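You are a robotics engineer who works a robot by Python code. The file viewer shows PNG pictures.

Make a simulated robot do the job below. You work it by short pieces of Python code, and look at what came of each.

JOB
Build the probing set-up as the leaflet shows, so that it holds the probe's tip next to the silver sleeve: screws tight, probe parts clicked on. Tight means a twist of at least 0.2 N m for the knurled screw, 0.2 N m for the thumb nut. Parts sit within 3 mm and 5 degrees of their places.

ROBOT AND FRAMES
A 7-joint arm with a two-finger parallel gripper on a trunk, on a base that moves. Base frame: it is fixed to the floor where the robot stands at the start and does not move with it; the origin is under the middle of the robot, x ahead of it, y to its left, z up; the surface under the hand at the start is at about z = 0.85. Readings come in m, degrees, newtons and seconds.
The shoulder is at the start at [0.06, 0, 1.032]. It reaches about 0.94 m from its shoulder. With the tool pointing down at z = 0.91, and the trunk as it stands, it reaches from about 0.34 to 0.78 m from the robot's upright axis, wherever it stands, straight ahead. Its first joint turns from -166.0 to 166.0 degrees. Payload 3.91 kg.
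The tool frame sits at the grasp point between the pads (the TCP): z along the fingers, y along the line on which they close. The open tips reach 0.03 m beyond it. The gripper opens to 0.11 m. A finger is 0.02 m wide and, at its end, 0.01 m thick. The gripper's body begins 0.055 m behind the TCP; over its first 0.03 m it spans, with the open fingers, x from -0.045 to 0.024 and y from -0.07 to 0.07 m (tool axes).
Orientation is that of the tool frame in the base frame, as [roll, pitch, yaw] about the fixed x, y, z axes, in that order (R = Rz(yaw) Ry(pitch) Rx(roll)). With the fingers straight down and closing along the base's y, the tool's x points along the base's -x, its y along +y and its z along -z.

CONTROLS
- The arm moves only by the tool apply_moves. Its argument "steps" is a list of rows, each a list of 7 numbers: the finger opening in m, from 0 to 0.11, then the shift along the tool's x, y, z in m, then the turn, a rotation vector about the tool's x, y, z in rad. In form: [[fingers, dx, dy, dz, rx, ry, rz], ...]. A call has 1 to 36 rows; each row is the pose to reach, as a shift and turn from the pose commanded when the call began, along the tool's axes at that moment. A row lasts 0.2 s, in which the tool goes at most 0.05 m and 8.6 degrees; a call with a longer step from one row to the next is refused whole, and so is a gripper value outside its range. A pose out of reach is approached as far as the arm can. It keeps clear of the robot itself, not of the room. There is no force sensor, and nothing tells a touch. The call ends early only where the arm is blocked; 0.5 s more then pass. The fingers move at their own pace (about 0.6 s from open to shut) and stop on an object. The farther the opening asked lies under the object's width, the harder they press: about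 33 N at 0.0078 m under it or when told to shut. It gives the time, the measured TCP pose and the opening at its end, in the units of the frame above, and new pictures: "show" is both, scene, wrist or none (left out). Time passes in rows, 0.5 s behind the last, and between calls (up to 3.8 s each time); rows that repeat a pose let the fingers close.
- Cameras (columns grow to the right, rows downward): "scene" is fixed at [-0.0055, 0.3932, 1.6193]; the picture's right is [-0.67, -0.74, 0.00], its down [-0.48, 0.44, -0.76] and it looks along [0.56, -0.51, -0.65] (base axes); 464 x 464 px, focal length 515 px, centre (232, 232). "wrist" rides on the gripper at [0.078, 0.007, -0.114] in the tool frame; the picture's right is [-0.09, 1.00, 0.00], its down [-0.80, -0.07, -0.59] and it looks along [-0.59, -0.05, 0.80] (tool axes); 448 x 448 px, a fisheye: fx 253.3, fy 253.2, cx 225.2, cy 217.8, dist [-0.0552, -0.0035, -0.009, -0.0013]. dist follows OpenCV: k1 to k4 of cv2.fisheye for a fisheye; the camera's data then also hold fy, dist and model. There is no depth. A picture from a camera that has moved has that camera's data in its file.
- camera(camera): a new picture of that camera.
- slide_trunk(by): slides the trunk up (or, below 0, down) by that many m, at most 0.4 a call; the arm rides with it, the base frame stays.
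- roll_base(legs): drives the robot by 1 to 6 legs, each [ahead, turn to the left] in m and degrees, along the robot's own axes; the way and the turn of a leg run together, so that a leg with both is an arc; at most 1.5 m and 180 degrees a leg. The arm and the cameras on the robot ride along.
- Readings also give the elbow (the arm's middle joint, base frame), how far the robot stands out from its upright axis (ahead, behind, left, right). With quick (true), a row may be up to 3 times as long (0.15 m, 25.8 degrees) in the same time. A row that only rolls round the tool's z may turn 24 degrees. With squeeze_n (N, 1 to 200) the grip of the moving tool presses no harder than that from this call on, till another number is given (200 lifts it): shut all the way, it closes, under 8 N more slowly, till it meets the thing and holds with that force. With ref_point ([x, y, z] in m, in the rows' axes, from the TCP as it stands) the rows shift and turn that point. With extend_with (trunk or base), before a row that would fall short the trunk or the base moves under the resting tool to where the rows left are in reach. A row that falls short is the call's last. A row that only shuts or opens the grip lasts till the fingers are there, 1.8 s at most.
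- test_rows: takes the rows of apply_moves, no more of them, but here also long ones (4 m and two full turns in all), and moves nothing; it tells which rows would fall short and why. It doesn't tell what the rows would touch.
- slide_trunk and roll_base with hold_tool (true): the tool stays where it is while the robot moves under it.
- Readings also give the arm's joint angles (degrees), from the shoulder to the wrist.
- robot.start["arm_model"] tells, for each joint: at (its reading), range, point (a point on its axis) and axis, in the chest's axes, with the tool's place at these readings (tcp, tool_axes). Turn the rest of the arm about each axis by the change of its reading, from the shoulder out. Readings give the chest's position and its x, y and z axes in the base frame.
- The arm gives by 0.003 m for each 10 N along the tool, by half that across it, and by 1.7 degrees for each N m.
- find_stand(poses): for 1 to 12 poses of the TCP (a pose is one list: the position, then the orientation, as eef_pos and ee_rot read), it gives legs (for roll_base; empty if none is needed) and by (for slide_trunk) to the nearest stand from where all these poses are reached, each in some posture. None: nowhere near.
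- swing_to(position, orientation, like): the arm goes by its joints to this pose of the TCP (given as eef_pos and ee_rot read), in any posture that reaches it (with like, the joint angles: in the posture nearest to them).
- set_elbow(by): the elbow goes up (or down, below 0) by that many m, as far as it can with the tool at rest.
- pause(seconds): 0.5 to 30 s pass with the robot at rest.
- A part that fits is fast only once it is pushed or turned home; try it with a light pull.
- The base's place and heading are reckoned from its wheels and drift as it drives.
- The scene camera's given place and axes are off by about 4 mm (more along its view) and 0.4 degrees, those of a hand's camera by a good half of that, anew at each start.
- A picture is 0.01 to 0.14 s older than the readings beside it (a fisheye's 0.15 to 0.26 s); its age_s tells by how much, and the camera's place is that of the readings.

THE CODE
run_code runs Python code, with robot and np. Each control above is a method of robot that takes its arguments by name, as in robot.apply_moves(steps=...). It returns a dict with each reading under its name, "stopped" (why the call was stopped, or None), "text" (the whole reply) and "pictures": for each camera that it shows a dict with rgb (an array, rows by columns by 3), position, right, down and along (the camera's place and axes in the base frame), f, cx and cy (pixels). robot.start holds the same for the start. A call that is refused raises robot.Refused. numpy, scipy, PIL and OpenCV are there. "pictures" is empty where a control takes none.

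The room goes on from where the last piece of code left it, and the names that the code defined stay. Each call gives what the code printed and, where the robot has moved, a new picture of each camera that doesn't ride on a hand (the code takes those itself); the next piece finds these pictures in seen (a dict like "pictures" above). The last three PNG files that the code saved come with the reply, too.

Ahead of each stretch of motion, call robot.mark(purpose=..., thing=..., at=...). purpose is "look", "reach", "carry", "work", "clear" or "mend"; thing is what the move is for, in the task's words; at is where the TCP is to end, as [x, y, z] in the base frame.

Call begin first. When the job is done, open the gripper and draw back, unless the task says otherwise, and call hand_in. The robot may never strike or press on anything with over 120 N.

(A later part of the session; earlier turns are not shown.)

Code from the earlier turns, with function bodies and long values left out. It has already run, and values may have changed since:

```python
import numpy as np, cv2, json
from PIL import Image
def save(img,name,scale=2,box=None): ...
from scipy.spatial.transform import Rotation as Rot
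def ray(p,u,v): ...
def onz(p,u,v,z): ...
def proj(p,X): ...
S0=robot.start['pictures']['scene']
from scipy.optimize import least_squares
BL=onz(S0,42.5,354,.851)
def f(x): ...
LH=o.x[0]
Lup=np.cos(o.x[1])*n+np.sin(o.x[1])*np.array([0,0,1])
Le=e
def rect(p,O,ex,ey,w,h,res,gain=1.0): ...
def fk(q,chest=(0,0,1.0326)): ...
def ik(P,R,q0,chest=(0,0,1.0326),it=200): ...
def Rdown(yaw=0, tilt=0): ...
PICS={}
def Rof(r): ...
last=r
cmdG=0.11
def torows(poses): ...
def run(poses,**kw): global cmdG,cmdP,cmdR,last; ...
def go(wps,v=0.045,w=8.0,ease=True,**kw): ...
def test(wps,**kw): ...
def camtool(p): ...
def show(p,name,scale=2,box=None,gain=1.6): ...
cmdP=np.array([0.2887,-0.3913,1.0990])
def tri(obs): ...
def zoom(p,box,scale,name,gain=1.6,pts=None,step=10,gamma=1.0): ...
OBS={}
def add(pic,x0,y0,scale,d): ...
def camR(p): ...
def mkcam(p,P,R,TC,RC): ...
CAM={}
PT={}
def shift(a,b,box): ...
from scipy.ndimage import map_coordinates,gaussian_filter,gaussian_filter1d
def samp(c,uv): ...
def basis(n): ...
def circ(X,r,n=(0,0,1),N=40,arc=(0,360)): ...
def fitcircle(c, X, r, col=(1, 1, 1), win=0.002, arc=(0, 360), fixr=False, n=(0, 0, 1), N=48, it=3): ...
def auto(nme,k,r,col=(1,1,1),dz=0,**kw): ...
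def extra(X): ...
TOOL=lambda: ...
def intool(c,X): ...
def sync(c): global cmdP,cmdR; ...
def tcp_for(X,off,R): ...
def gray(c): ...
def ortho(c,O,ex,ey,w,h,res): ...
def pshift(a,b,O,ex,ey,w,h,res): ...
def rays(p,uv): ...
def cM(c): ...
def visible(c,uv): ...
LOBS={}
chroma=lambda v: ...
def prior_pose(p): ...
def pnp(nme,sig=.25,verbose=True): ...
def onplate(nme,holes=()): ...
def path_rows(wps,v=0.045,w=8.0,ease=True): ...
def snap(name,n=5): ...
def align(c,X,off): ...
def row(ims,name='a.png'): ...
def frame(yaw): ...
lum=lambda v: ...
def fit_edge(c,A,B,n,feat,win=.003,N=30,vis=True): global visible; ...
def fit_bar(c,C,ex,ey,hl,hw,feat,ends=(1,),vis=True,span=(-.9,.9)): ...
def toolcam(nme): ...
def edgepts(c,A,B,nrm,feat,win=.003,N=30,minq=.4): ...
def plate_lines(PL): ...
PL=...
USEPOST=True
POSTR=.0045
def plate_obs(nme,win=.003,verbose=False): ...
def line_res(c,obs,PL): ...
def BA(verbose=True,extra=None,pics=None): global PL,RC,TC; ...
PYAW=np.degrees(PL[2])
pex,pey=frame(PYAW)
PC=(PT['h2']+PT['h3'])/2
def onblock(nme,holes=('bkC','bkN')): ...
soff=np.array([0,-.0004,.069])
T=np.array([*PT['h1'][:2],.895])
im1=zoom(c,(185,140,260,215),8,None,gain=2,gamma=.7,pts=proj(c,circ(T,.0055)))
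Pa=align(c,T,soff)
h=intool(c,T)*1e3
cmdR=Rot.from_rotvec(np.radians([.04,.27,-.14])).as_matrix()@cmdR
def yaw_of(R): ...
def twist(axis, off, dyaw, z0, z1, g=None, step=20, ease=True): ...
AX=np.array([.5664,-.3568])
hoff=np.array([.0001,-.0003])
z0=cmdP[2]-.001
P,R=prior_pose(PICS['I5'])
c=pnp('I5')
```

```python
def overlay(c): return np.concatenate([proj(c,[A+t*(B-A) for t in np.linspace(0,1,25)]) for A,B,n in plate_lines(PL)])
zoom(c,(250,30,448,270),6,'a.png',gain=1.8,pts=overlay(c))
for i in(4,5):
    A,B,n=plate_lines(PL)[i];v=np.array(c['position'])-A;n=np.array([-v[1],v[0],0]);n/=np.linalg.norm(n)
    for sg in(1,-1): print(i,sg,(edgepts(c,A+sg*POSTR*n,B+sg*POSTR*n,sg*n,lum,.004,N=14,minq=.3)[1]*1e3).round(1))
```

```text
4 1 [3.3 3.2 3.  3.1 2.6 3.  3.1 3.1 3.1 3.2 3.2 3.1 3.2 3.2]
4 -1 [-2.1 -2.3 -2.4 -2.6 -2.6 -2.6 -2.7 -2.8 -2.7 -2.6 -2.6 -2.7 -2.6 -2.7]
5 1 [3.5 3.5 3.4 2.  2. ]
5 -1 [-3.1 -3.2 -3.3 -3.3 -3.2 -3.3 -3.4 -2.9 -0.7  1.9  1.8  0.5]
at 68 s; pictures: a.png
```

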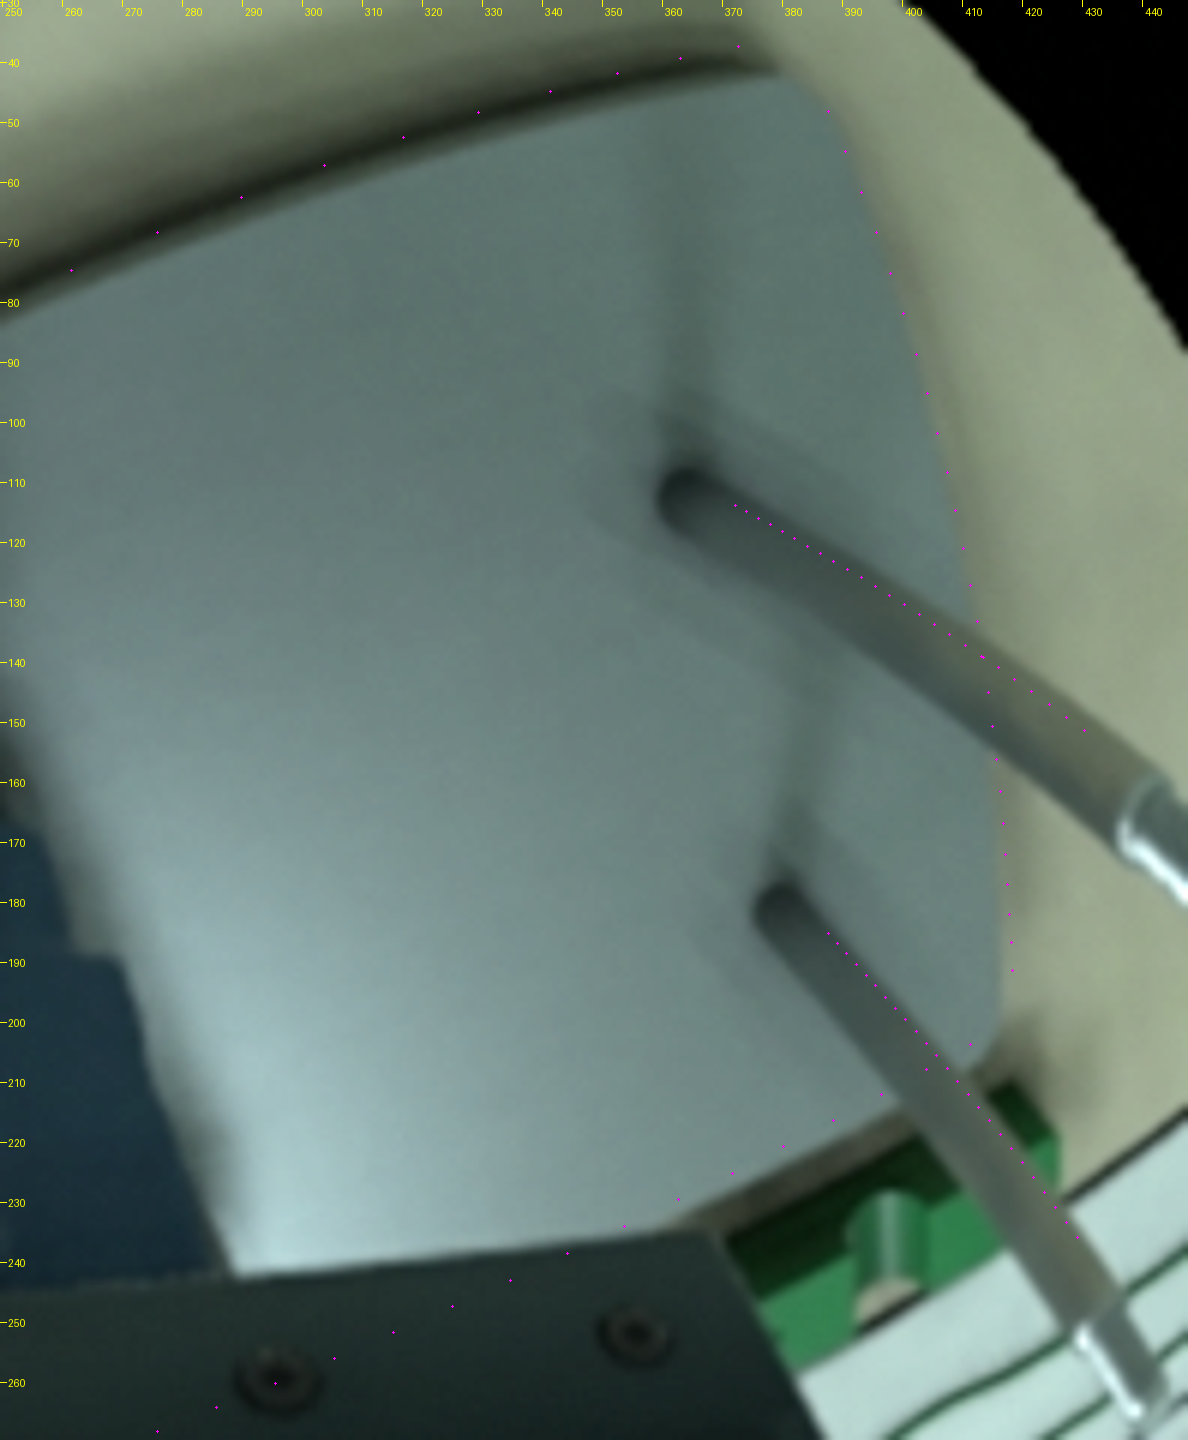

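```python
def scene(n=6):
    ps=[robot.camera(camera='scene')['pictures']['scene'] for i in range(n)]
    c=dict(CAM['S0']);c['fl']=np.mean([a['rgb'].astype(np.float32) for a in ps],0).astype(np.float32);c['rgb']=np.round(c['fl']).astype(np.uint8);return c
sc=scene()
for nm,box in dict(postF=(342,155,362,203),postN=(365,170,385,217),corner=(385,205,405,230),leftc=(246,220,266,240),green=(388,220,432,256),orange=(254,168,294,196),trayL=(108,320,135,345)).items():
    try: print(nm,shift(S0['rgb'],sc['rgb'],box))
    except Exception as e: print(nm,'fail')
row([zoom(CAM['S0'],(240,150,440,280),4,None,gain=2,pts=overlay(CAM['S0'])),zoom(sc,(240,150,440,280),4,None,gain=2,pts=overlay(CAM['S0']))])
c2=snap('I5b')
print(shift(c['rgb'],c2['rgb'],(345,95,400,140)))
for k in('or2',): X,rr,e=fitcircle(c2,PT[k],.005,(1,0,0),win=.004);print(k,(X-PT[k])*1e3,rr,e)
```

```text
postF (array([-0.13486286, -0.02763336], dtype=float32), 0.9839236722608753)
postN (array([-0.24648827,  0.4987466 ], dtype=float32), 0.9304131427055307)
corner (array([-0.38146168,  0.683489  ], dtype=float32), 0.9172056196011782)
leftc fail
green (array([-0.2203879 ,  0.21750976], dtype=float32), 0.9526528725626087)
orange (array([ 0.9394391, -0.5202785], dtype=float32), 0.6999747473637171)
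trayL (array([ 0.0528052 , -0.04842347], dtype=float32), 0.9989461469871656)
(array([ 0.00337997, -0.02432867], dtype=float32), 0.9995728439091895)
or2 [-1.63071778 -3.28953325  0.        ] 0.005154243501245935 0.00013240947322930391
at 68 s; pictures: a.png
```

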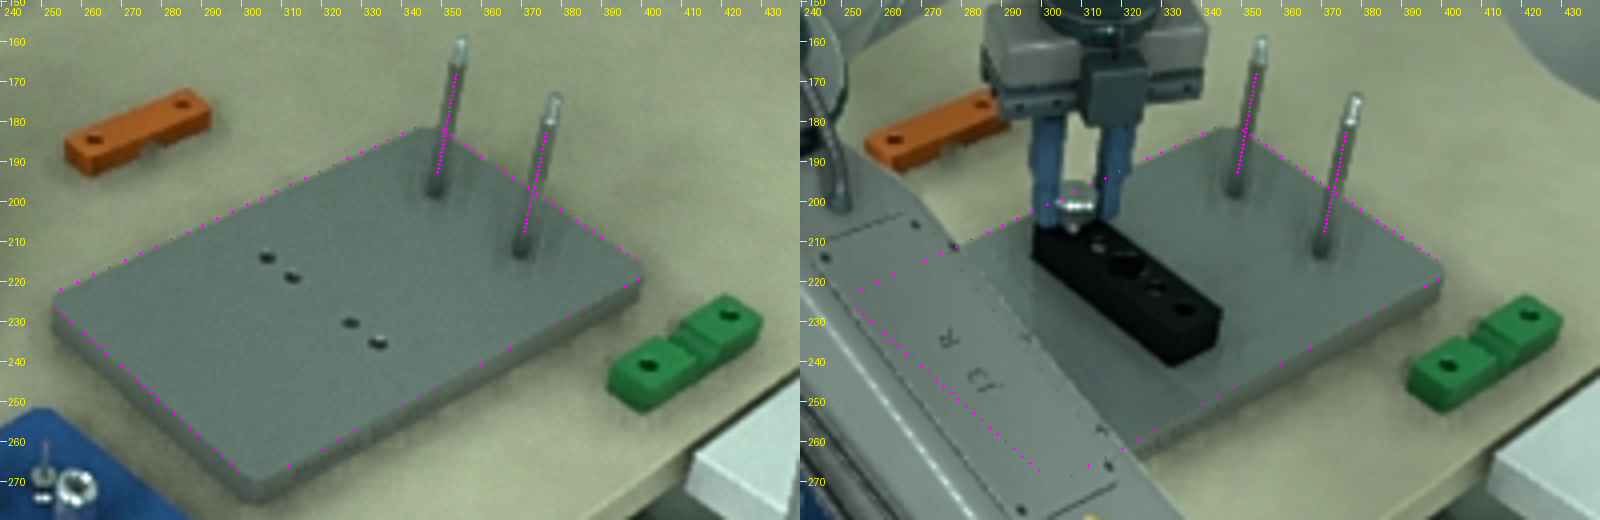

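```python
def hold(n=1,g=None): return [(cmdP.copy(),cmdR.copy(),cmdG if g is None else g)]*n
def onplate2(nme):
    # as onplate, but the wrist angle in the picture may lag
    c=snap(nme);plate_obs(nme,.004);p=PICS[nme];P0,R0=prior_pose(p)
    for it in range(3):
        def mk(d): return mkcam(p,P0+d[:3]*1e-3,Rot.from_rotvec(np.radians(d[3:])).as_matrix()@R0,TC,RC)
        o=least_squares(lambda d:np.r_[d[:3]/.6,d[3:]/[.07,.07,.7],line_res(mk(d),LOBS[nme],PL)/.6],np.zeros(6),loss='soft_l1',f_scale=1.5)
        CAM[nme]=c=mk(o.x)
        if it<2: plate_obs(nme,.003 if it==0 else .002)
    print('pnp',nme,o.x.round(2),'rms',np.sqrt(np.mean(o.fun[6:]**2)).round(2),[(i,len(d)) for i,d in LOBS[nme]],'Pe',c['Pe'].round(4),'Pe-cmd',((c['Pe']-p['cP'])*1e3).round(2));return c
def head(c,z,r=.013,col=None):
    X,rr,e=fitcircle(toolcam_c(c),[0,0,z],r,col);return (X*1e3).round(2),round(rr*2e3,2),round(e*1e3,2)
def toolcam_c(c): return mkcam(c,np.zeros(3),np.eye(3),TC,RC)
c=onplate2('I5c');print(intool(c,T)*1e3,head(c,.02))
def rewind(axis,dyaw,z,gopen):
    global cmdP,cmdR,cmdG
    ps=[(np.array([*cmdP[:2],z]),cmdR.copy(),gopen)]*2
    ps+=twist(axis,[0,0],dyaw,z,z,g=gopen,step=23.5)
    return ps
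zc=.9365
run(rewind(AX,265,zc,.036))
c=onplate2('I6');print(intool(c,T)*1e3,head(c,.021))
zoom(c,(185,140,260,215),8,'b.png',gain=1.5,gamma=.8)
```

```text
pnp I5c [ 1.07 -0.21 -0.7  -0.02 -0.02  1.48] rms 0.27 [(0, 37), (1, 6), (2, 16), (3, 30), (4, 14), (5, 6)] Pe [ 0.5662 -0.3573  0.9347] Pe-cmd [ 0.08 -0.32  1.06]
[ 0.55230259 -0.16510514 39.70425332] (array([-0.48, -0.46, 20.  ]), np.float64(25.72), 0.16)
t 71.3 pos [0.5664, -0.3566, 0.9344] err mm [ 0.   0.2 -2.1] deg [ 0.08 -0.06  0.14] grip 0.0356 q [15.4, 41.5, -36.5, 89.6, 27.7, 58.2, -112.8] chest z 1.0327
pnp I6 [ 0.29 -1.01 -0.15 -0.02 -0.03 -0.26] rms 0.19 [(0, 24), (1, 27), (2, 17), (4, 7)] Pe [ 0.5667 -0.3575  0.9356] Pe-cmd [ 0.31 -0.74 -0.92]
[5.31761109e-02 2.35498799e-02 4.05813788e+01] (array([ 0.58, -0.07, 21.  ]), np.float64(25.39), 0.19)
at 71 s; pictures: scene, b.png
```

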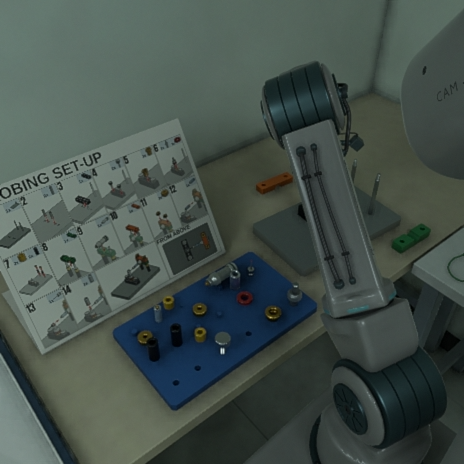

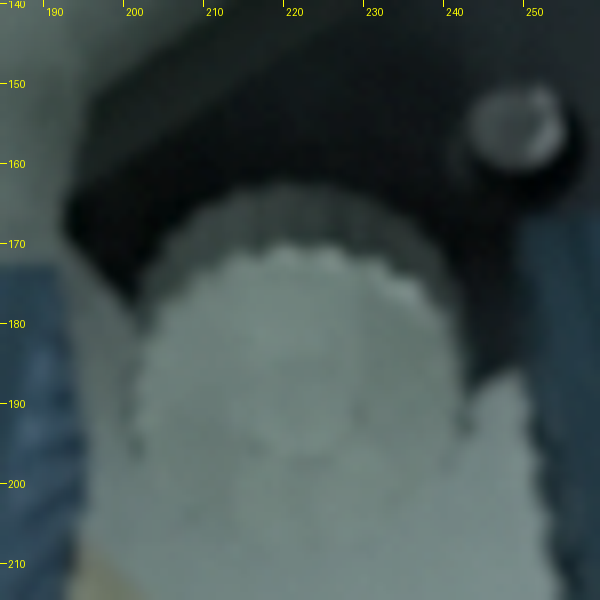

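```python
def stroke(axis,dyaw,dz,pre=.001,**kw):
    z=cmdP[2]
    ps=hold(1,0.0)+[(p,R,0.0) for p,R,g in twist(axis,[0,0],dyaw,z-pre,z-pre-dz,step=20)]
    return run(ps,**kw)
stroke(AX,-250,.002)
c=onplate2('I7');print(intool(c,T)*1e3,head(c,.021))
zoom(c,(185,140,260,215),8,'b.png',gain=1.5,gamma=.8)
```

```text
t 75.2 pos [0.5654, -0.3574, 0.9351] err mm [-1.  -0.6  1.6] deg [-0.01  0.32 -0.06] grip 0.0245 q [-3.2, 66.9, -80.5, 89.5, 66.2, 81.6, 114.7] chest z 1.0326
pnp I7 [ 0.42 -0.59 -0.6  -0.02 -0.01  0.61] rms 0.43 [(0, 21), (2, 15), (3, 19)] Pe [ 0.5651 -0.3579  0.9339] Pe-cmd [-1.26 -1.05  0.45]
[ 1.64276958 -0.78737771 38.93795795] (array([-1.36, -0.59, 21.  ]), np.float64(25.75), 0.16)
at 75 s; pictures: scene, b.png
```

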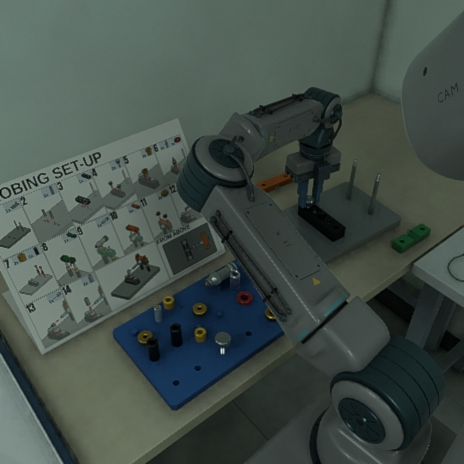

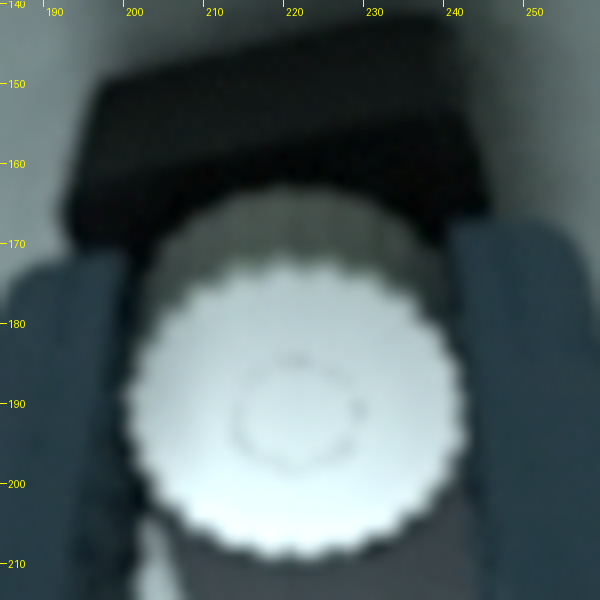

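```python
run(rewind(AX,250,.9355,.036))
c=onplate2('I8');print(intool(c,T)*1e3,head(c,.021))
def headz(c,axis,z,r=.013,arc=(-70,70),col=(-1,-1,-1)):
    # height of a round head with known axis, from the rim nearest the camera
    d=np.array(c['position'])-[axis[0],axis[1],z];a=np.degrees(np.arctan2(d[1],d[0]))
    X,rr,e=fitcircle(c,[axis[0],axis[1],z],r,col,arc=(a+arc[0],a+arc[1]),fixr=True)
    h=np.array([d[0],d[1]]);L=np.linalg.norm(h);s=(X[:2]-axis[:2])@h/L
    return round(z-s*d[2]/L,4),round(e*1e3,2)
for n in('I6','I8'): print(n,headz(CAM[n],T,.914),headz(CAM[n],T,.902,col=(-1,-1,-1),r=.013))
ims=[Image.fromarray((np.clip(ortho(CAM[n],T,-pey,-pex,.07,.07,.0001)*2/255,0,1)**.7*255).astype(np.uint8)) for n in('I6','I8')];row(ims)
```

```text
t 78.6 pos [0.5663, -0.3564, 0.9349] err mm [-0.1  0.4 -0.6] deg [-0.   -0.   -0.06] grip 0.0356 q [14.4, 41.8, -37.9, 89.9, 28.8, 58.3, -113.4] chest z 1.0311
pnp I8 [-0.58 -1.2  -0.03 -0.01 -0.03 -0.08] rms 0.24 [(0, 24), (1, 27), (2, 16), (3, 3), (4, 6)] Pe [ 0.5659 -0.3577  0.9349] Pe-cmd [-0.52 -0.87 -0.62]
[-0.58231166 -0.51402817 39.88300163] (array([ 0.56, -1.17, 21.  ]), np.float64(24.85), 0.21)
I6 (np.float64(0.9141), 0.17) (np.float64(0.9022), 0.14)
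I8 (np.float64(0.9131), 0.22) (np.float64(0.9013), 0.15)
at 79 s; pictures: scene, a.png
```

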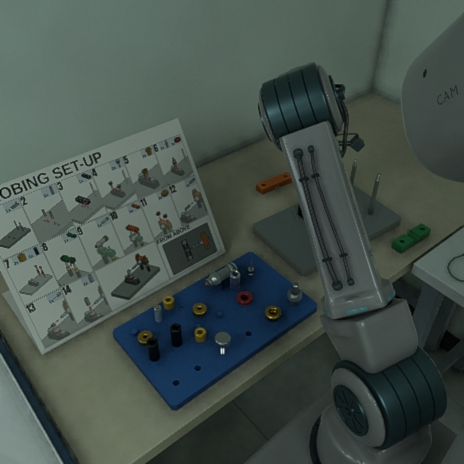

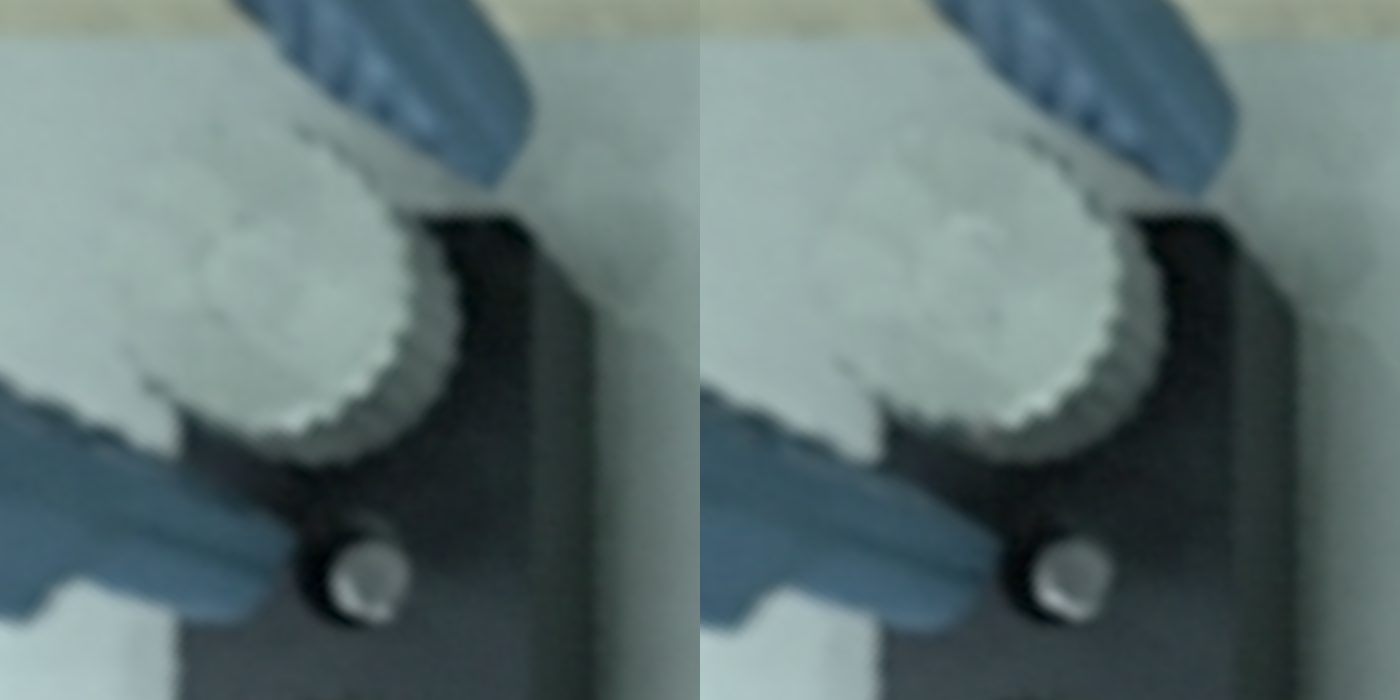

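```python
PITCH=.0015
def cycle(axis,dturn,dback,gopen=.036,pre=.0005):
    z=cmdP[2];dz=PITCH*dturn/360
    r=run(hold(1,0.0)+[(p,R,0.0) for p,R,g in twist(axis,[0,0],-dturn,z-pre,z-pre-dz,step=22)])
    lag=np.degrees(Rot.from_matrix(Rof(r)@cmdR.T).as_rotvec())[2]
    if r['stopped'] or abs(lag)>.6 or dback==0: return False
    r=run(rewind(axis,dback,z-dz,gopen));return not r['stopped']
AX=np.array([.5666,-.3568])
cmd_ok=cycle(AX,293,340) and cycle(AX,340,340) and cycle(AX,340,340)
c=onplate2('I9');print(intool(c,T)*1e3,headz(c,T,.909),headz(c,T,.897))
zoom(c,(185,140,260,215),8,'b.png',gain=1.5,gamma=.8)
```

```text
t 82.8 pos [0.5654, -0.3571, 0.9355] err mm [-1.2 -0.3  1.7] deg [ 0.12  0.19 -0.06] grip 0.0247 q [-3.7, 70.3, -84.6, 89.6, 70.1, 85.2, 156.3] chest z 1.0308
t 87.9 pos [0.5653, -0.3563, 0.9332] err mm [-1.3  0.5 -1.1] deg [-0.02  0.1   0.24] grip 0.0356 q [20.6, 39.4, -28.0, 89.8, 21.1, 56.1, -155.1] chest z 1.0313
t 92.6 pos [0.5647, -0.3556, 0.9319] err mm [-1.9  1.2 -0.5] deg [-0.01  0.22 -0.26] grip 0.0248 q [-4.0, 70.7, -84.8, 89.9, 70.5, 85.0, 156.2] chest z 1.0311
t 96.9 pos [0.5669, -0.3564, 0.9333] err mm [0.3 0.4 0.4] deg [-0.15  0.28 -0.16] grip 0.0358 q [20.5, 39.7, -28.1, 89.4, 21.0, 56.4, -154.6] chest z 1.0315
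t 101.5 pos [0.5656, -0.3582, 0.9323] err mm [-1.  -1.4  1.4] deg [-0.36  0.02  0.04] grip 0.0248 q [-4.1, 71.2, -85.4, 89.9, 71.1, 85.3, 155.8] chest z 1.0306
t 105.8 pos [0.5662, -0.3566, 0.9297] err mm [-0.4  0.2 -1.7] deg [-0.02  0.1   0.04] grip 0.0359 q [20.1, 40.1, -28.9, 89.6, 21.8, 56.3, -155.3] chest z 1.0315
pnp I9 [ 1.31 -0.25  0.15 -0.01 -0.01 -1.63] rms 0.23 [(0, 18), (1, 25), (5, 6)] Pe [ 0.5681 -0.3568  0.9298] Pe-cmd [ 1.45  0.03 -1.62]
[ 0.63988539  1.33096686 34.82678992] (np.float64(0.9117), 0.23) (np.float64(0.8999), 0.15)
at 106 s; pictures: scene, b.png
```

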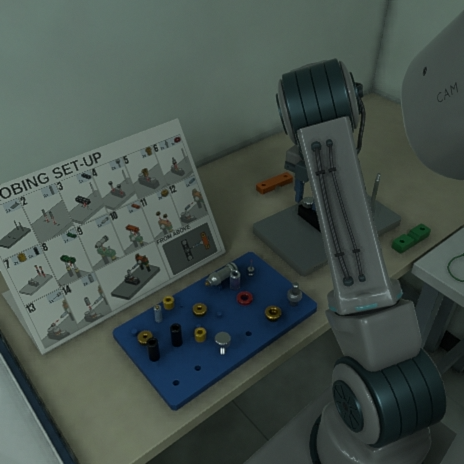

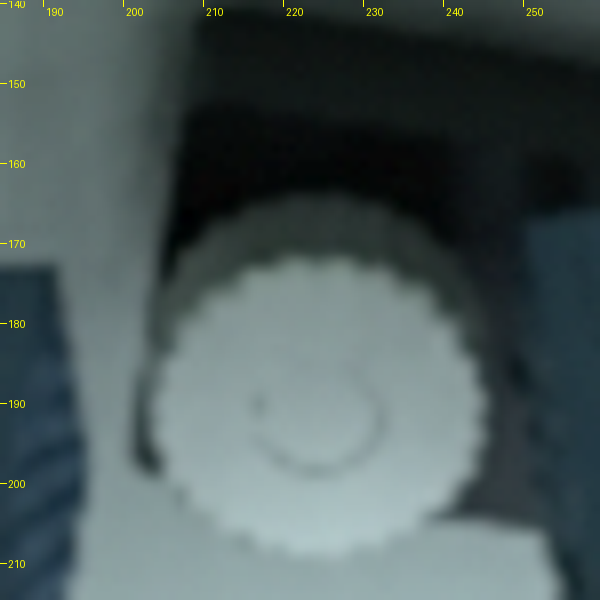

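```python
_pl=plate_lines
BZ=.8947
def plate_lines(PL):
    L=_pl(PL);C=np.array([*PC[:2],BZ])
    return L+[(C+sg*.0178*pey-.055*pex,C+sg*.0178*pey+.055*pex,sg*pey) for sg in(1,-1)]+[(C+sg*.0598*pex-.014*pey,C+sg*.0598*pex+.014*pey,sg*pex) for sg in(1,-1)]
OCC=[]  # (centre, radius) spheres that may hide edges
def unocc(c,uv):
    D=rays(c,uv)@cM(c);ok=np.ones(len(uv),bool)
    for X,r in OCC:
        v=np.array(X)-c['position'];ok&=np.linalg.norm(np.cross(D,v),axis=1)>r
    return ok
def plate_obs(nme,win=.003,verbose=False):
    c=CAM[nme];LOBS[nme]=[]
    for i,(A,B,n) in enumerate(plate_lines(PL)):
        if n is None:
            if not USEPOST: continue
            v=np.array(c['position'])-A;n=np.array([-v[1],v[0],0]);n/=np.linalg.norm(n);ds=[]
            for sg in(1,-1):
                uv,d=edgepts(c,A+sg*POSTR*n,B+sg*POSTR*n,sg*n,lum,max(win,.0025),N=14,minq=.3);full=np.full(14,np.nan)
                if len(d): full[edgepts.ok]=d
                ds.append(full)
            m=(ds[0]-ds[1])/2;wd=(ds[0]+ds[1]);k=np.isfinite(m)
            if k.sum()<3: continue
            k&=(np.abs(wd-np.nanmedian(wd))<.0008)&(np.abs(wd)<.0015);X=A+np.linspace(0,1,14)[:,None]*(B-A)+m[:,None]*n
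            if k.sum()<3: continue
            LOBS[nme].append((i,rays(c,proj(c,X[k]))))
            if verbose: print('post',i,k.sum(),(np.median(m[k])*1e3).round(2),(m[k].std()*1e3).round(2),'d',(2e3*POSTR+np.median(wd[k])*1e3).round(1),end=' | ')
            continue
        if (np.array(c['position'])-A)@n>(.03 if i<4 else -.003): continue
        uv,d=edgepts(c,A,B,n,None if i<4 else lum,win,N=40 if i<4 else 24 if i<8 else 8)
        if len(d)>=3:
            k=unocc(c,uv)
            if k.sum()<3: continue
            k&=np.abs(d-np.median(d[k]))<(.001 if win<.003 else .002)
            if k.sum()<3: continue
            LOBS[nme].append((i,rays(c,uv[k])))
            if verbose: print(i,k.sum(),(np.median(d[k])*1e3).round(2),(d[k].std()*1e3).round(2),end=' | ')
    if verbose: print(nme)
def line_res(c,obs,PL):
    L=plate_lines(PL);o=np.array(c['position']);M=cM(c);r=[]
    for i,d in obs:
        n=np.cross(L[i][0]-o,L[i][1]-o);n/=np.linalg.norm(n);r.append(d@(M@n)*253*(1.6 if i in(4,5) else .45 if i<4 else .9))
    return np.concatenate(r) if r else np.zeros(0)
def refit(nme,yawsd=.7,verbose=True):
    p=PICS[nme];P0,R0=prior_pose(p);CAM[nme]=mkcam(p,P0,R0,TC,RC);plate_obs(nme,.0045 if yawsd>.3 else .003)
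    ks=[k for k in OBS if nme in OBS[k] and k in PT];X=np.array([PT[k] for k in ks]).reshape(-1,3);uv=np.array([OBS[k][nme] for k in ks]).reshape(-1,2)
    for it in range(3):
        def mk(d): return mkcam(p,P0+d[:3]*1e-3,Rot.from_rotvec(np.radians(d[3:])).as_matrix()@R0,TC,RC)
        def f(d):
            c=mk(d);return np.r_[d[:3]/.6,d[3:]/[.07,.07,yawsd],line_res(c,LOBS[nme],PL)/.6,((proj(c,X)-uv)/.3).ravel()]
        o=least_squares(f,np.zeros(6),loss='soft_l1',f_scale=1.5)
        CAM[nme]=c=mk(o.x)
        if it<2: plate_obs(nme,.003 if it==0 else .002)
    if verbose: print('fit',nme,o.x.round(2),'rms',np.sqrt(np.mean(o.fun[6:]**2)).round(2),[(i,len(d)) for i,d in LOBS[nme]],'Pe',c['Pe'].round(4),'Pe-cmd',((c['Pe']-p['cP'])*1e3).round(2))
    return c
def look(nme,yawsd=.1): snap(nme);return refit(nme,yawsd)
for n in('I1','G5'): plate_obs(n,.002,True)
OCC=[(T+[0,0,.012],.018)]
for n,z in(('I6',.914),('I8',.913),('I9',.909)):
    c=refit(n);print(headz(c,T,z),headz(c,T,z-.012))
```

```text
0 23 -0.38 0.09 | 1 35 0.48 0.19 | post 4 4 -0.43 0.6 d 9.5 | post 5 13 -0.01 0.08 d 9.6 | 6 14 -0.0 0.18 | 8 6 0.03 0.16 | 9 8 0.13 0.06 | I1
0 9 0.63 0.3 | 1 40 -0.07 0.32 | 2 39 0.03 0.25 | 3 37 0.61 0.45 | post 4 9 0.18 0.13 d 9.6 | post 5 11 -0.06 0.03 d 9.6 | 6 24 -0.27 0.16 | 7 24 0.52 0.13 | 8 8 1.23 0.2 | G5
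fit I6 [ 0.21 -1.04 -0.15 -0.01 -0.04 -0.21] rms 0.2 [(0, 25), (1, 27), (2, 17), (4, 7), (6, 14), (9, 8)] Pe [ 0.5666 -0.3576  0.9356] Pe-cmd [ 0.23 -0.77 -0.91]
(np.float64(0.914), 0.17) (np.float64(0.9021), 0.14)
fit I8 [-0.79 -1.07  0.05 -0.01 -0.06 -0.  ] rms 0.31 [(0, 24), (1, 27), (2, 16), (3, 3), (4, 7), (6, 14), (9, 8)] Pe [ 0.5657 -0.3575  0.935 ] Pe-cmd [-0.73 -0.74 -0.55]
(np.float64(0.9129), 0.22) (np.float64(0.9011), 0.16)
fit I9 [ 1.02 -0.24  0.07 -0.02 -0.03 -1.57] rms 0.35 [(0, 18), (1, 25), (5, 6), (6, 5), (9, 8)] Pe [ 0.5678 -0.3568  0.9297] Pe-cmd [ 1.17  0.05 -1.71]
(np.float64(0.9116), 0.23) (np.float64(0.8998), 0.15)
at 106 s; pictures: none, as the robot has not moved
```

```python
ims=[]
for n in('I8','I9'):
    im=(np.clip(ortho(CAM[n],T,-pey,-pex,.07,.07,.0001)*2/255,0,1)**.7*255).astype(np.uint8)
    for x in(350-178,350,350+178): im[::8,x]=(255,0,255)
    for y in(350-138,350): im[y,::8]=(255,0,255)
    ims.append(Image.fromarray(im))
row(ims);show(CAM['I9'],'b.png')
sc2=scene()
row([zoom(s,(285,175,345,245),11,None,gain=2,pts=np.concatenate([proj(s,circ([T[0],T[1],z],.013,N=20)) for z in(.914,.902)])) for s in(sc,sc2)],'c.png')
```

```text
at 106 s; pictures: a.png, b.png, c.png
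```

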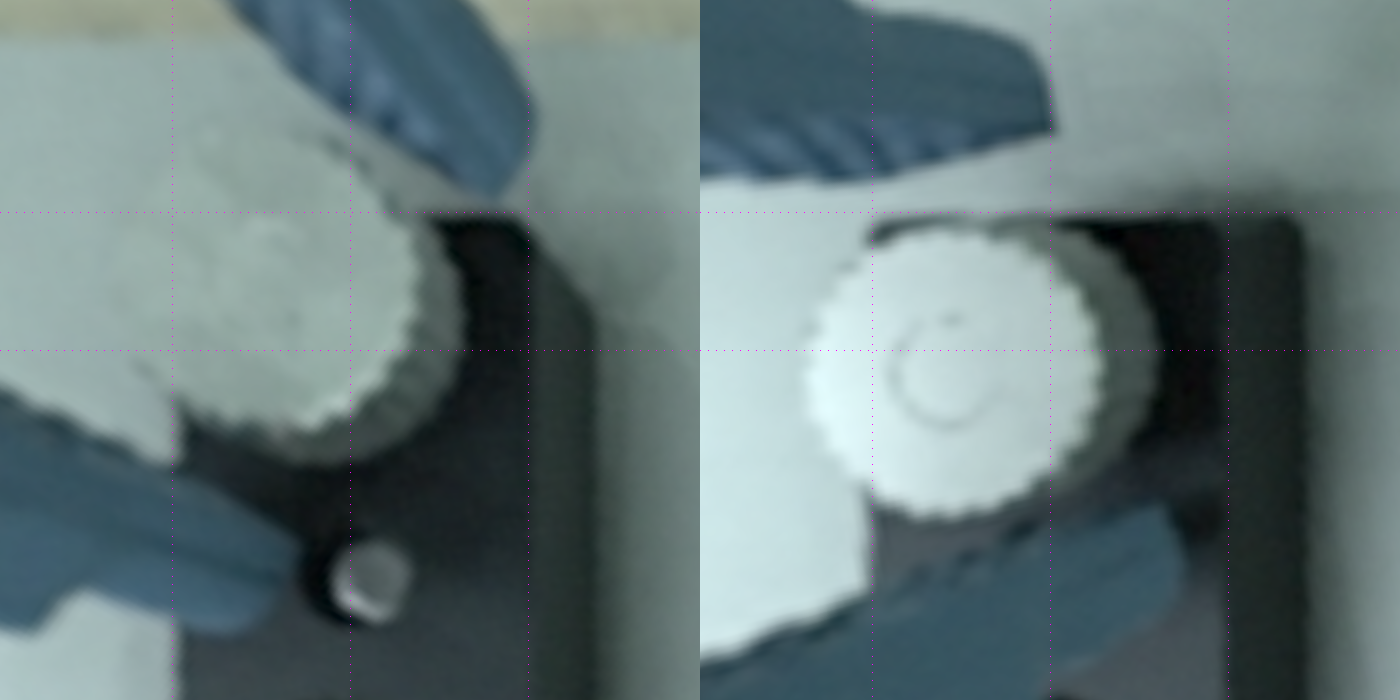

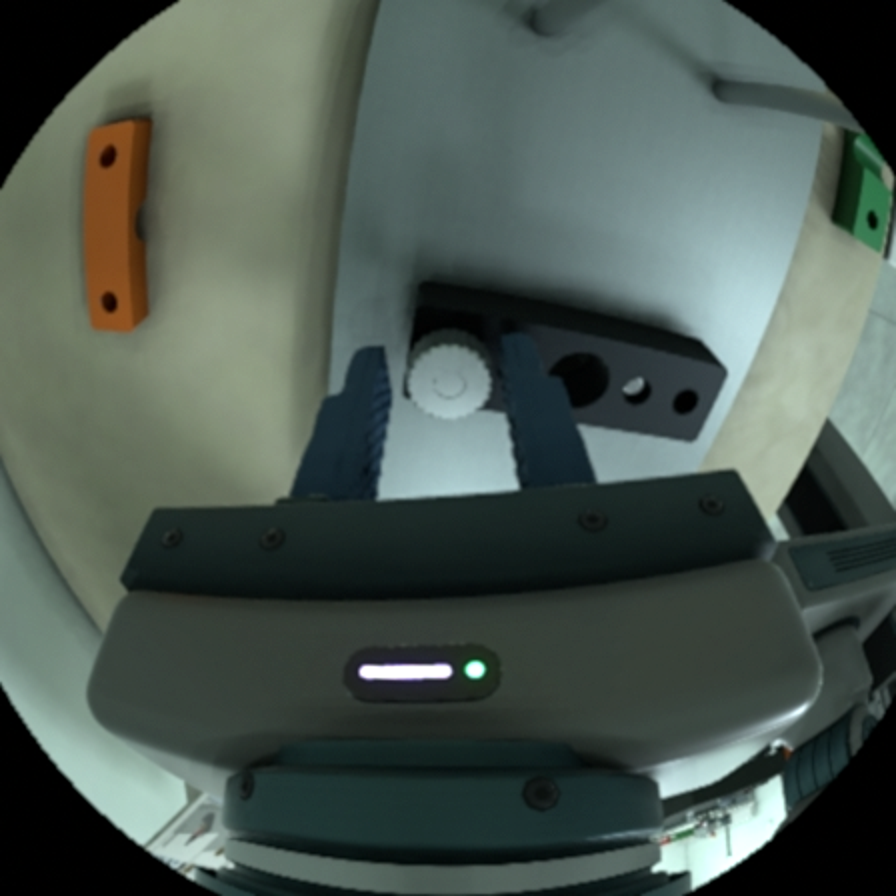

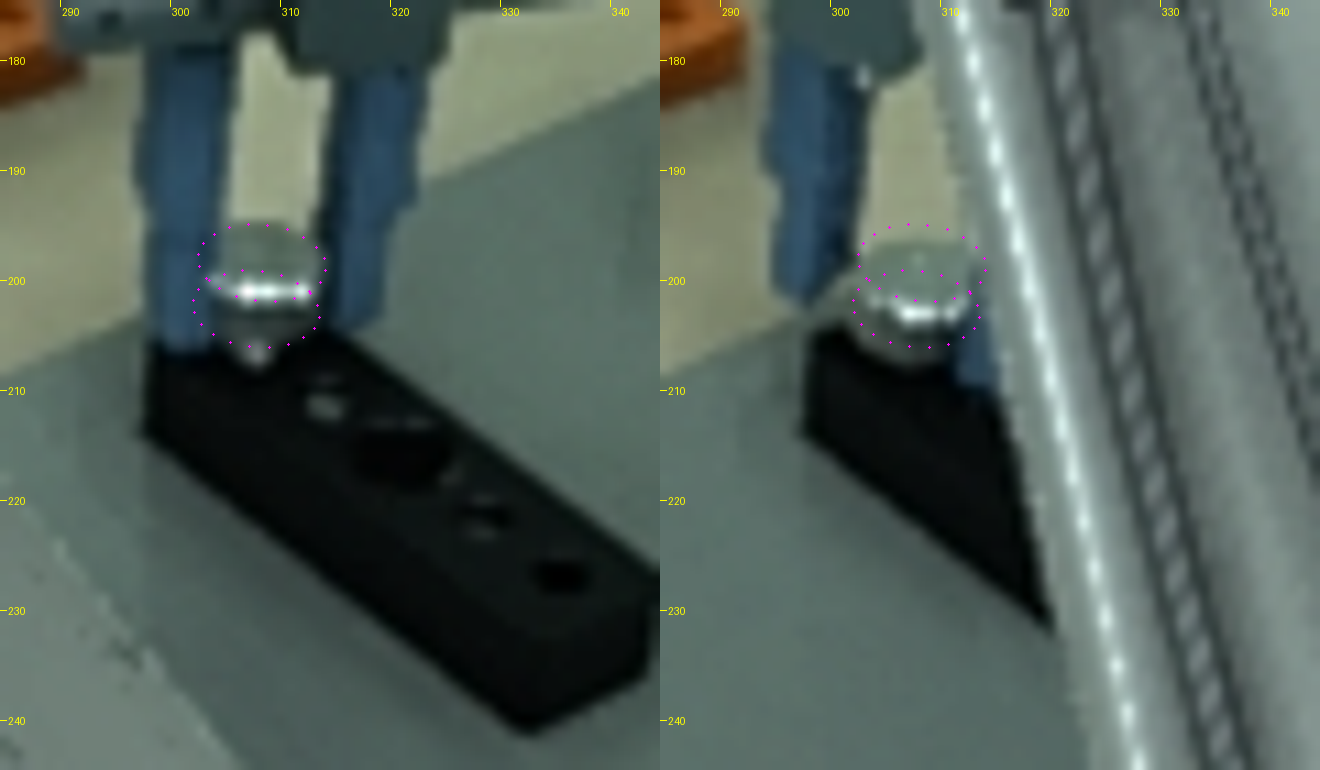

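```python
def lag_of(r): return np.degrees(Rot.from_matrix(Rof(r)@cmdR.T).as_rotvec())[2]
def turn_until(axis,chunks,pre=.0005,thr=.55,close=True):
    z=cmdP[2]-(pre if close else 0);tot=0
    for i,dy in enumerate(chunks):
        dz=PITCH*dy/360
        r=run((hold(1,0.0) if close and i==0 else [])+[(p,R,0.0) for p,R,g in twist(axis,[0,0],-dy,z,z-dz,step=20)]);z-=dz;tot+=dy
        if r['stopped'] or lag_of(r)>thr: print('load after',tot,lag_of(r));return True
    return False
tight=turn_until(AX,[250,90])
if not tight:
    run(rewind(AX,340,cmdP[2]+.0005,.036))
    tight=turn_until(AX,[85]*4)
c=snap('I10');zoom(c,(185,140,260,215),8,'b.png',gain=1.5,gamma=.8)
```

```text
t 109.9 pos [0.5685, -0.357, 0.9301] err mm [ 1.9 -0.2  0.2] deg [-0.   -0.    0.24] grip 0.0248 q [-2.4, 63.0, -75.4, 89.8, 62.2, 77.1, 69.4] chest z 1.0302
t 111.6 pos [0.5666, -0.3586, 0.9296] err mm [ 0.  -1.8  0.1] deg [-0.17 -0.1   0.04] grip 0.0248 q [-3.9, 71.3, -85.0, 90.0, 71.3, 85.1, 155.6] chest z 1.0335
t 116.0 pos [0.5662, -0.357, 0.9296] err mm [-0.4 -0.2 -0.4] deg [-0.02  0.1  -0.06] grip 0.0355 q [19.6, 40.2, -29.5, 89.7, 22.3, 56.1, -155.6] chest z 1.0323
t 118.4 pos [0.5688, -0.3555, 0.9292] err mm [2.2 1.3 0. ] deg [-0.12 -0.34  0.04] grip 0.0248 q [8.8, 46.0, -47.6, 90.1, 37.7, 60.6, -81.6] chest z 1.0322
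t 120.0 pos [0.5669, -0.3573, 0.9286] err mm [ 0.3 -0.5 -0.2] deg [-0.25 -0.2   0.34] grip 0.0248 q [1.1, 55.0, -64.2, 90.1, 52.2, 68.8, -5.8] chest z 1.0327
t 121.8 pos [0.5673, -0.3561, 0.9289] err mm [0.7 0.7 0.4] deg [-0.01 -0.22 -0.06] grip 0.0247 q [-2.8, 64.5, -77.0, 90.0, 64.1, 78.3, 73.7] chest z 1.0326
t 123.6 pos [0.5659, -0.3574, 0.9282] err mm [-0.7 -0.6  0.1] deg [-0.05  0.09  0.24] grip 0.0247 q [-3.9, 71.7, -85.1, 90.0, 71.6, 85.3, 155.3] chest z 1.0329
at 124 s; pictures: scene, b.png
```

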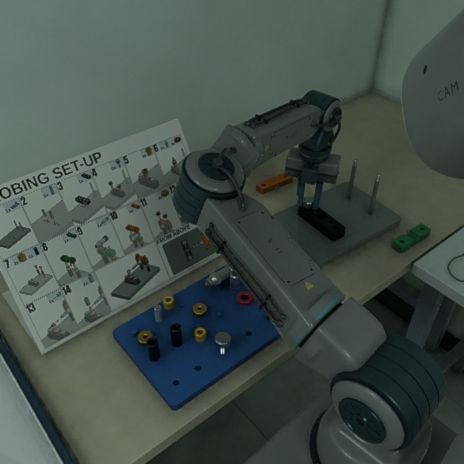

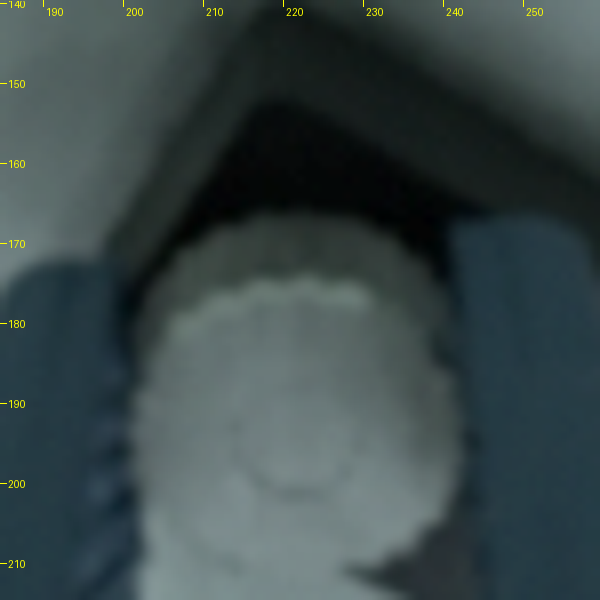

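```python
c=refit('I10');print(headz(c,T,.908),headz(c,T,.896),intool(c,T)*1e3,head(c,.021))
sc3=scene()
row([zoom(s,(290,185,325,220),14,None,gain=2,pts=np.concatenate([proj(s,circ([T[0],T[1],z],.013,N=20)) for z in(.907,.895)])) for s in(sc,sc2,sc3)],'c.png')
for s in(sc,sc2,sc3):
    g=gray(s)[190:212,306:311].mean(1);print(g.round(0))
im=(np.clip(ortho(c,T,-pey,-pex,.07,.07,.0001)*2/255,0,1)**.7*255).astype(np.uint8)
for x in(350-178,350,350+178): im[::8,x]=(255,0,255)
for y in(350-138,350): im[y,::8]=(255,0,255)
Image.fromarray(im).save('a.png')
```

```text
fit I10 [ 0.92 -0.57 -0.15 -0.01 -0.01  0.07] rms 0.33 [(0, 33), (1, 19), (3, 19), (4, 12), (5, 8)] Pe [ 0.5669 -0.358   0.928 ] Pe-cmd [ 0.27 -1.15 -0.09]
(np.float64(0.9104), 0.17) (np.float64(0.8987), 0.14) [-0.47276576 -0.08552303 33.0234942 ] (array([-2.89, -0.38, 21.  ]), np.float64(26.89), 0.24)
[ 77.  77.  77.  79.  78.  53.  48.  49.  50.  49.  68. 115.  57.  25.
  29.  30.  34.  28.   8.   3.   4.   5.]
[74. 75. 75. 74. 75. 75. 71. 58. 60. 59. 59. 59. 73. 96. 47. 23. 27. 24.
  7.  2.  4.  4.]
[ 72.  72.  72.  71.  71.  72.  67.  54.  54.  54.  53.  52.  68. 108.
  53.  23.  26.  24.   7.   2.   4.   4.]
at 124 s; pictures: c.png, a.png
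```

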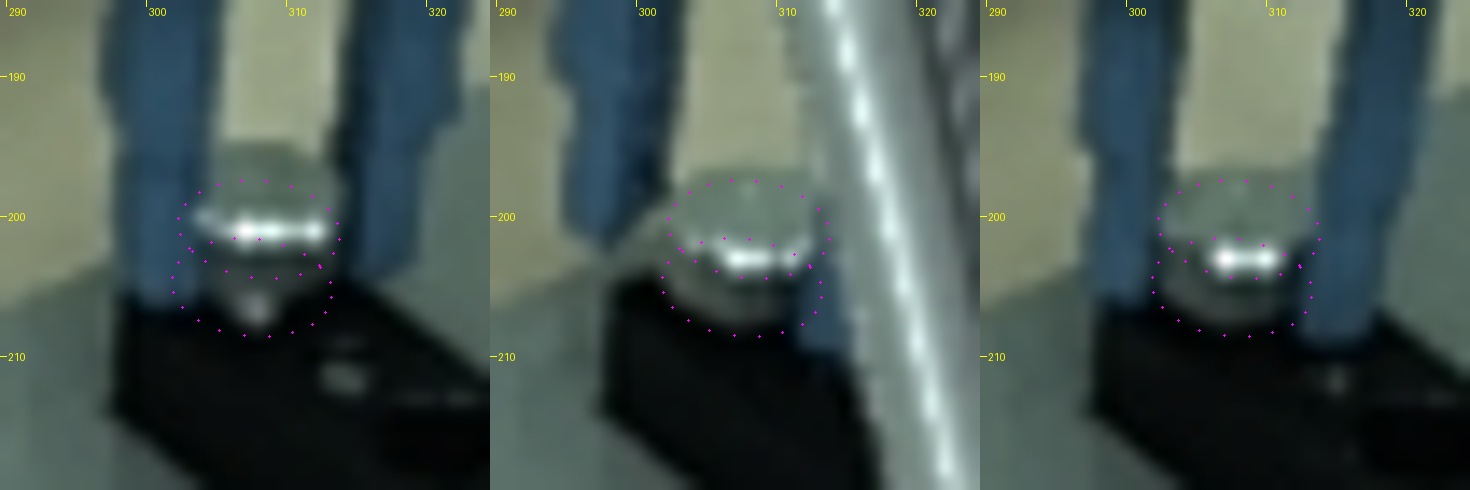

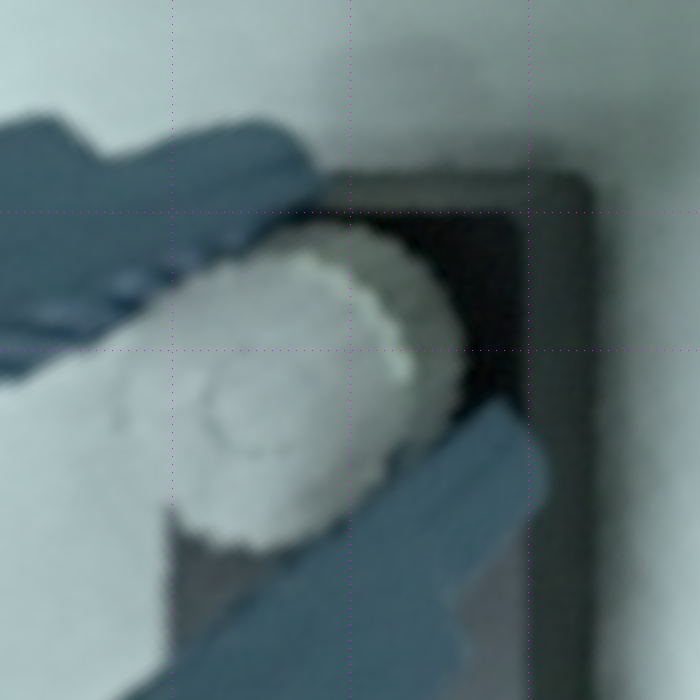

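```python
def rim(c,X,r=.013,arc=(-80,80),win=.002):
    # radial rim profile versus world angle, on the side facing the camera
    d=np.array(c['position'])-X;a=np.degrees(np.arctan2(d[1],d[0]))
    t=np.radians(np.arange(a+arc[0],a+arc[1],1.));D=np.c_[np.cos(t),np.sin(t),0*t];s=np.linspace(-win,win,41)
    v=lum(samp(c,proj(c,(X+(r+s)[None,:,None]*D[:,None,:]).reshape(-1,3)).reshape(len(t),41,2)))
    return t,v
def teeth(c,z,axis,r=.013,Ns=(20,22,24,26,28)):
    X=np.array([axis[0],axis[1],z]);d=np.array(c['position'])-X;a=np.degrees(np.arctan2(d[1],d[0]))
    X,rr,e=fitcircle(c,X,r,(-1,-1,-1),arc=(a-75,a+75),fixr=True)
    t,v=rim(c,X,r,(-55,55));f=v[:,16:25].mean(1);f=f-gaussian_filter1d(f,8,mode='nearest');w=np.hanning(len(f))
    out=[]
    for N in Ns:
        z_=(f*w*np.exp(1j*N*t)).sum()/w.sum();out.append((N,round(abs(z_),1),round(np.degrees(np.angle(z_))/N%(360/N),1)))
    return out
for n,z in(('I5c',.9145),('I6',.914),('I7',.913),('I8',.913),('I9',.9105),('I10',.9105)): print(n,np.array(teeth(CAM[n],z,T)).tolist())
row([zoom(CAM[n],(195,155,255,215),8,None,gain=g,gamma=.8) for n,g in(('I9',1.7),('I10',2.2))])
im=Image.fromarray(rect(CAM['A3'],BL+LH*Lup+Le*.235-Lup*.02,Le,-Lup,.045,.07,.0001,1.5));im2=Image.fromarray(rect(CAM.get('A3',PICS['A3']),BL+LH*Lup+Le*.17-Lup*.21,Le,-Lup,.06,.07,.0001,1.5));row([im,im2],'b.png')
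```

```text
I5c [[20.0, 2.4, 0.6], [22.0, 6.5, 13.2], [24.0, 10.6, 8.8], [26.0, 10.5, 5.1], [28.0, 6.2, 1.9]]
I6 [[20.0, 7.3, 0.0], [22.0, 10.8, 4.1], [24.0, 10.4, 7.4], [26.0, 6.3, 10.2], [28.0, 1.8, 0.0]]
I7 [[20.0, 2.4, 2.2], [22.0, 7.8, 16.0], [24.0, 11.7, 12.7], [26.0, 10.1, 9.9], [28.0, 4.8, 7.5]]
I8 [[20.0, 8.2, 5.0], [22.0, 11.2, 8.5], [24.0, 10.0, 11.4], [26.0, 5.3, 0.1], [28.0, 0.7, 4.4]]
I9 [[20.0, 3.3, 11.0], [22.0, 7.5, 2.4], [24.0, 9.6, 9.9], [26.0, 7.7, 2.4], [28.0, 3.6, 8.6]]
I10 [[20.0, 4.3, 3.5], [22.0, 6.2, 13.4], [24.0, 6.2, 6.9], [26.0, 4.3, 1.6], [28.0, 2.0, 9.9]]
Traceback (most recent call last):
  File "code63", line 18, in <module>
    im=Image.fromarray(rect(CAM['A3'],BL+LH*Lup+Le*.235-Lup*.02,Le,-Lup,.045,.07,.0001,1.5));im2=Image.fromarray(rect(CAM.get('A3',PICS['A3']),BL+LH*Lup+Le*.17-Lup*.21,Le,-Lup,.06,.07,.0001,1.5));row([im,im2],'b.png')
                            ~~~^^^^^^
KeyError: 'A3'
at 124 s; pictures: a.png
```

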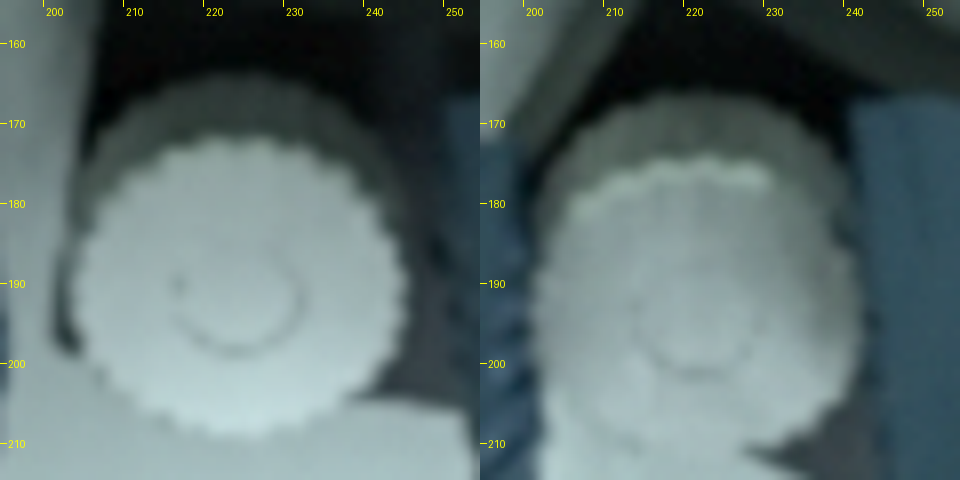

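```python
def teeth_tool(c,z,r=.013,N=24):
    t=toolcam_c(c);X,rr,e=fitcircle(t,[0,0,z],r,(-1,-1,-1),arc=(-75,75),fixr=True)
    th,v=rim(t,X,r,(-55,55));f=v[:,16:25].mean(1);f=f-gaussian_filter1d(f,8,mode='nearest');w=np.hanning(len(f))
    z_=(f*w*np.exp(1j*N*th)).sum()/w.sum();return (X*1e3).round(2),round(abs(z_),1),round(np.degrees(np.angle(z_))/N%(360/N),1)
print(teeth_tool(CAM['I10'],.018))
z=cmdP[2]
run(twist(AX,[0,0],-7.5,z,z,step=4))
c=look('I11');print(teeth_tool(c,.018),np.array(teeth(c,.9105,T,Ns=(24,))).tolist())
row([zoom(CAM[n],(195,155,255,215),10,None,gain=2.2,gamma=.8) for n in('I10','I11')])
```

```text
(array([-0.79, -0.17, 18.  ]), np.float64(6.0), np.float64(7.5))
t 124.8 pos [0.566, -0.3576, 0.9282] err mm [-0.6 -0.8  0.1] deg [ 0.04 -0.09  0.24] grip 0.0247 q [-4.0, 72.6, -86.3, 90.0, 72.5, 86.4, 162.6] chest z 1.032
fit I11 [ 1.09 -1.39 -0.36  0.02 -0.03  0.14] rms 0.25 [(0, 25), (1, 21), (4, 10), (5, 8), (9, 4)] Pe [ 0.5668 -0.3585  0.9278] Pe-cmd [ 0.19 -1.67 -0.32]
(array([-1.  , -0.43, 18.  ]), np.float64(7.7), np.float64(0.9)) [[24.0, 7.8, 6.6]]
at 125 s; pictures: scene, a.png
```

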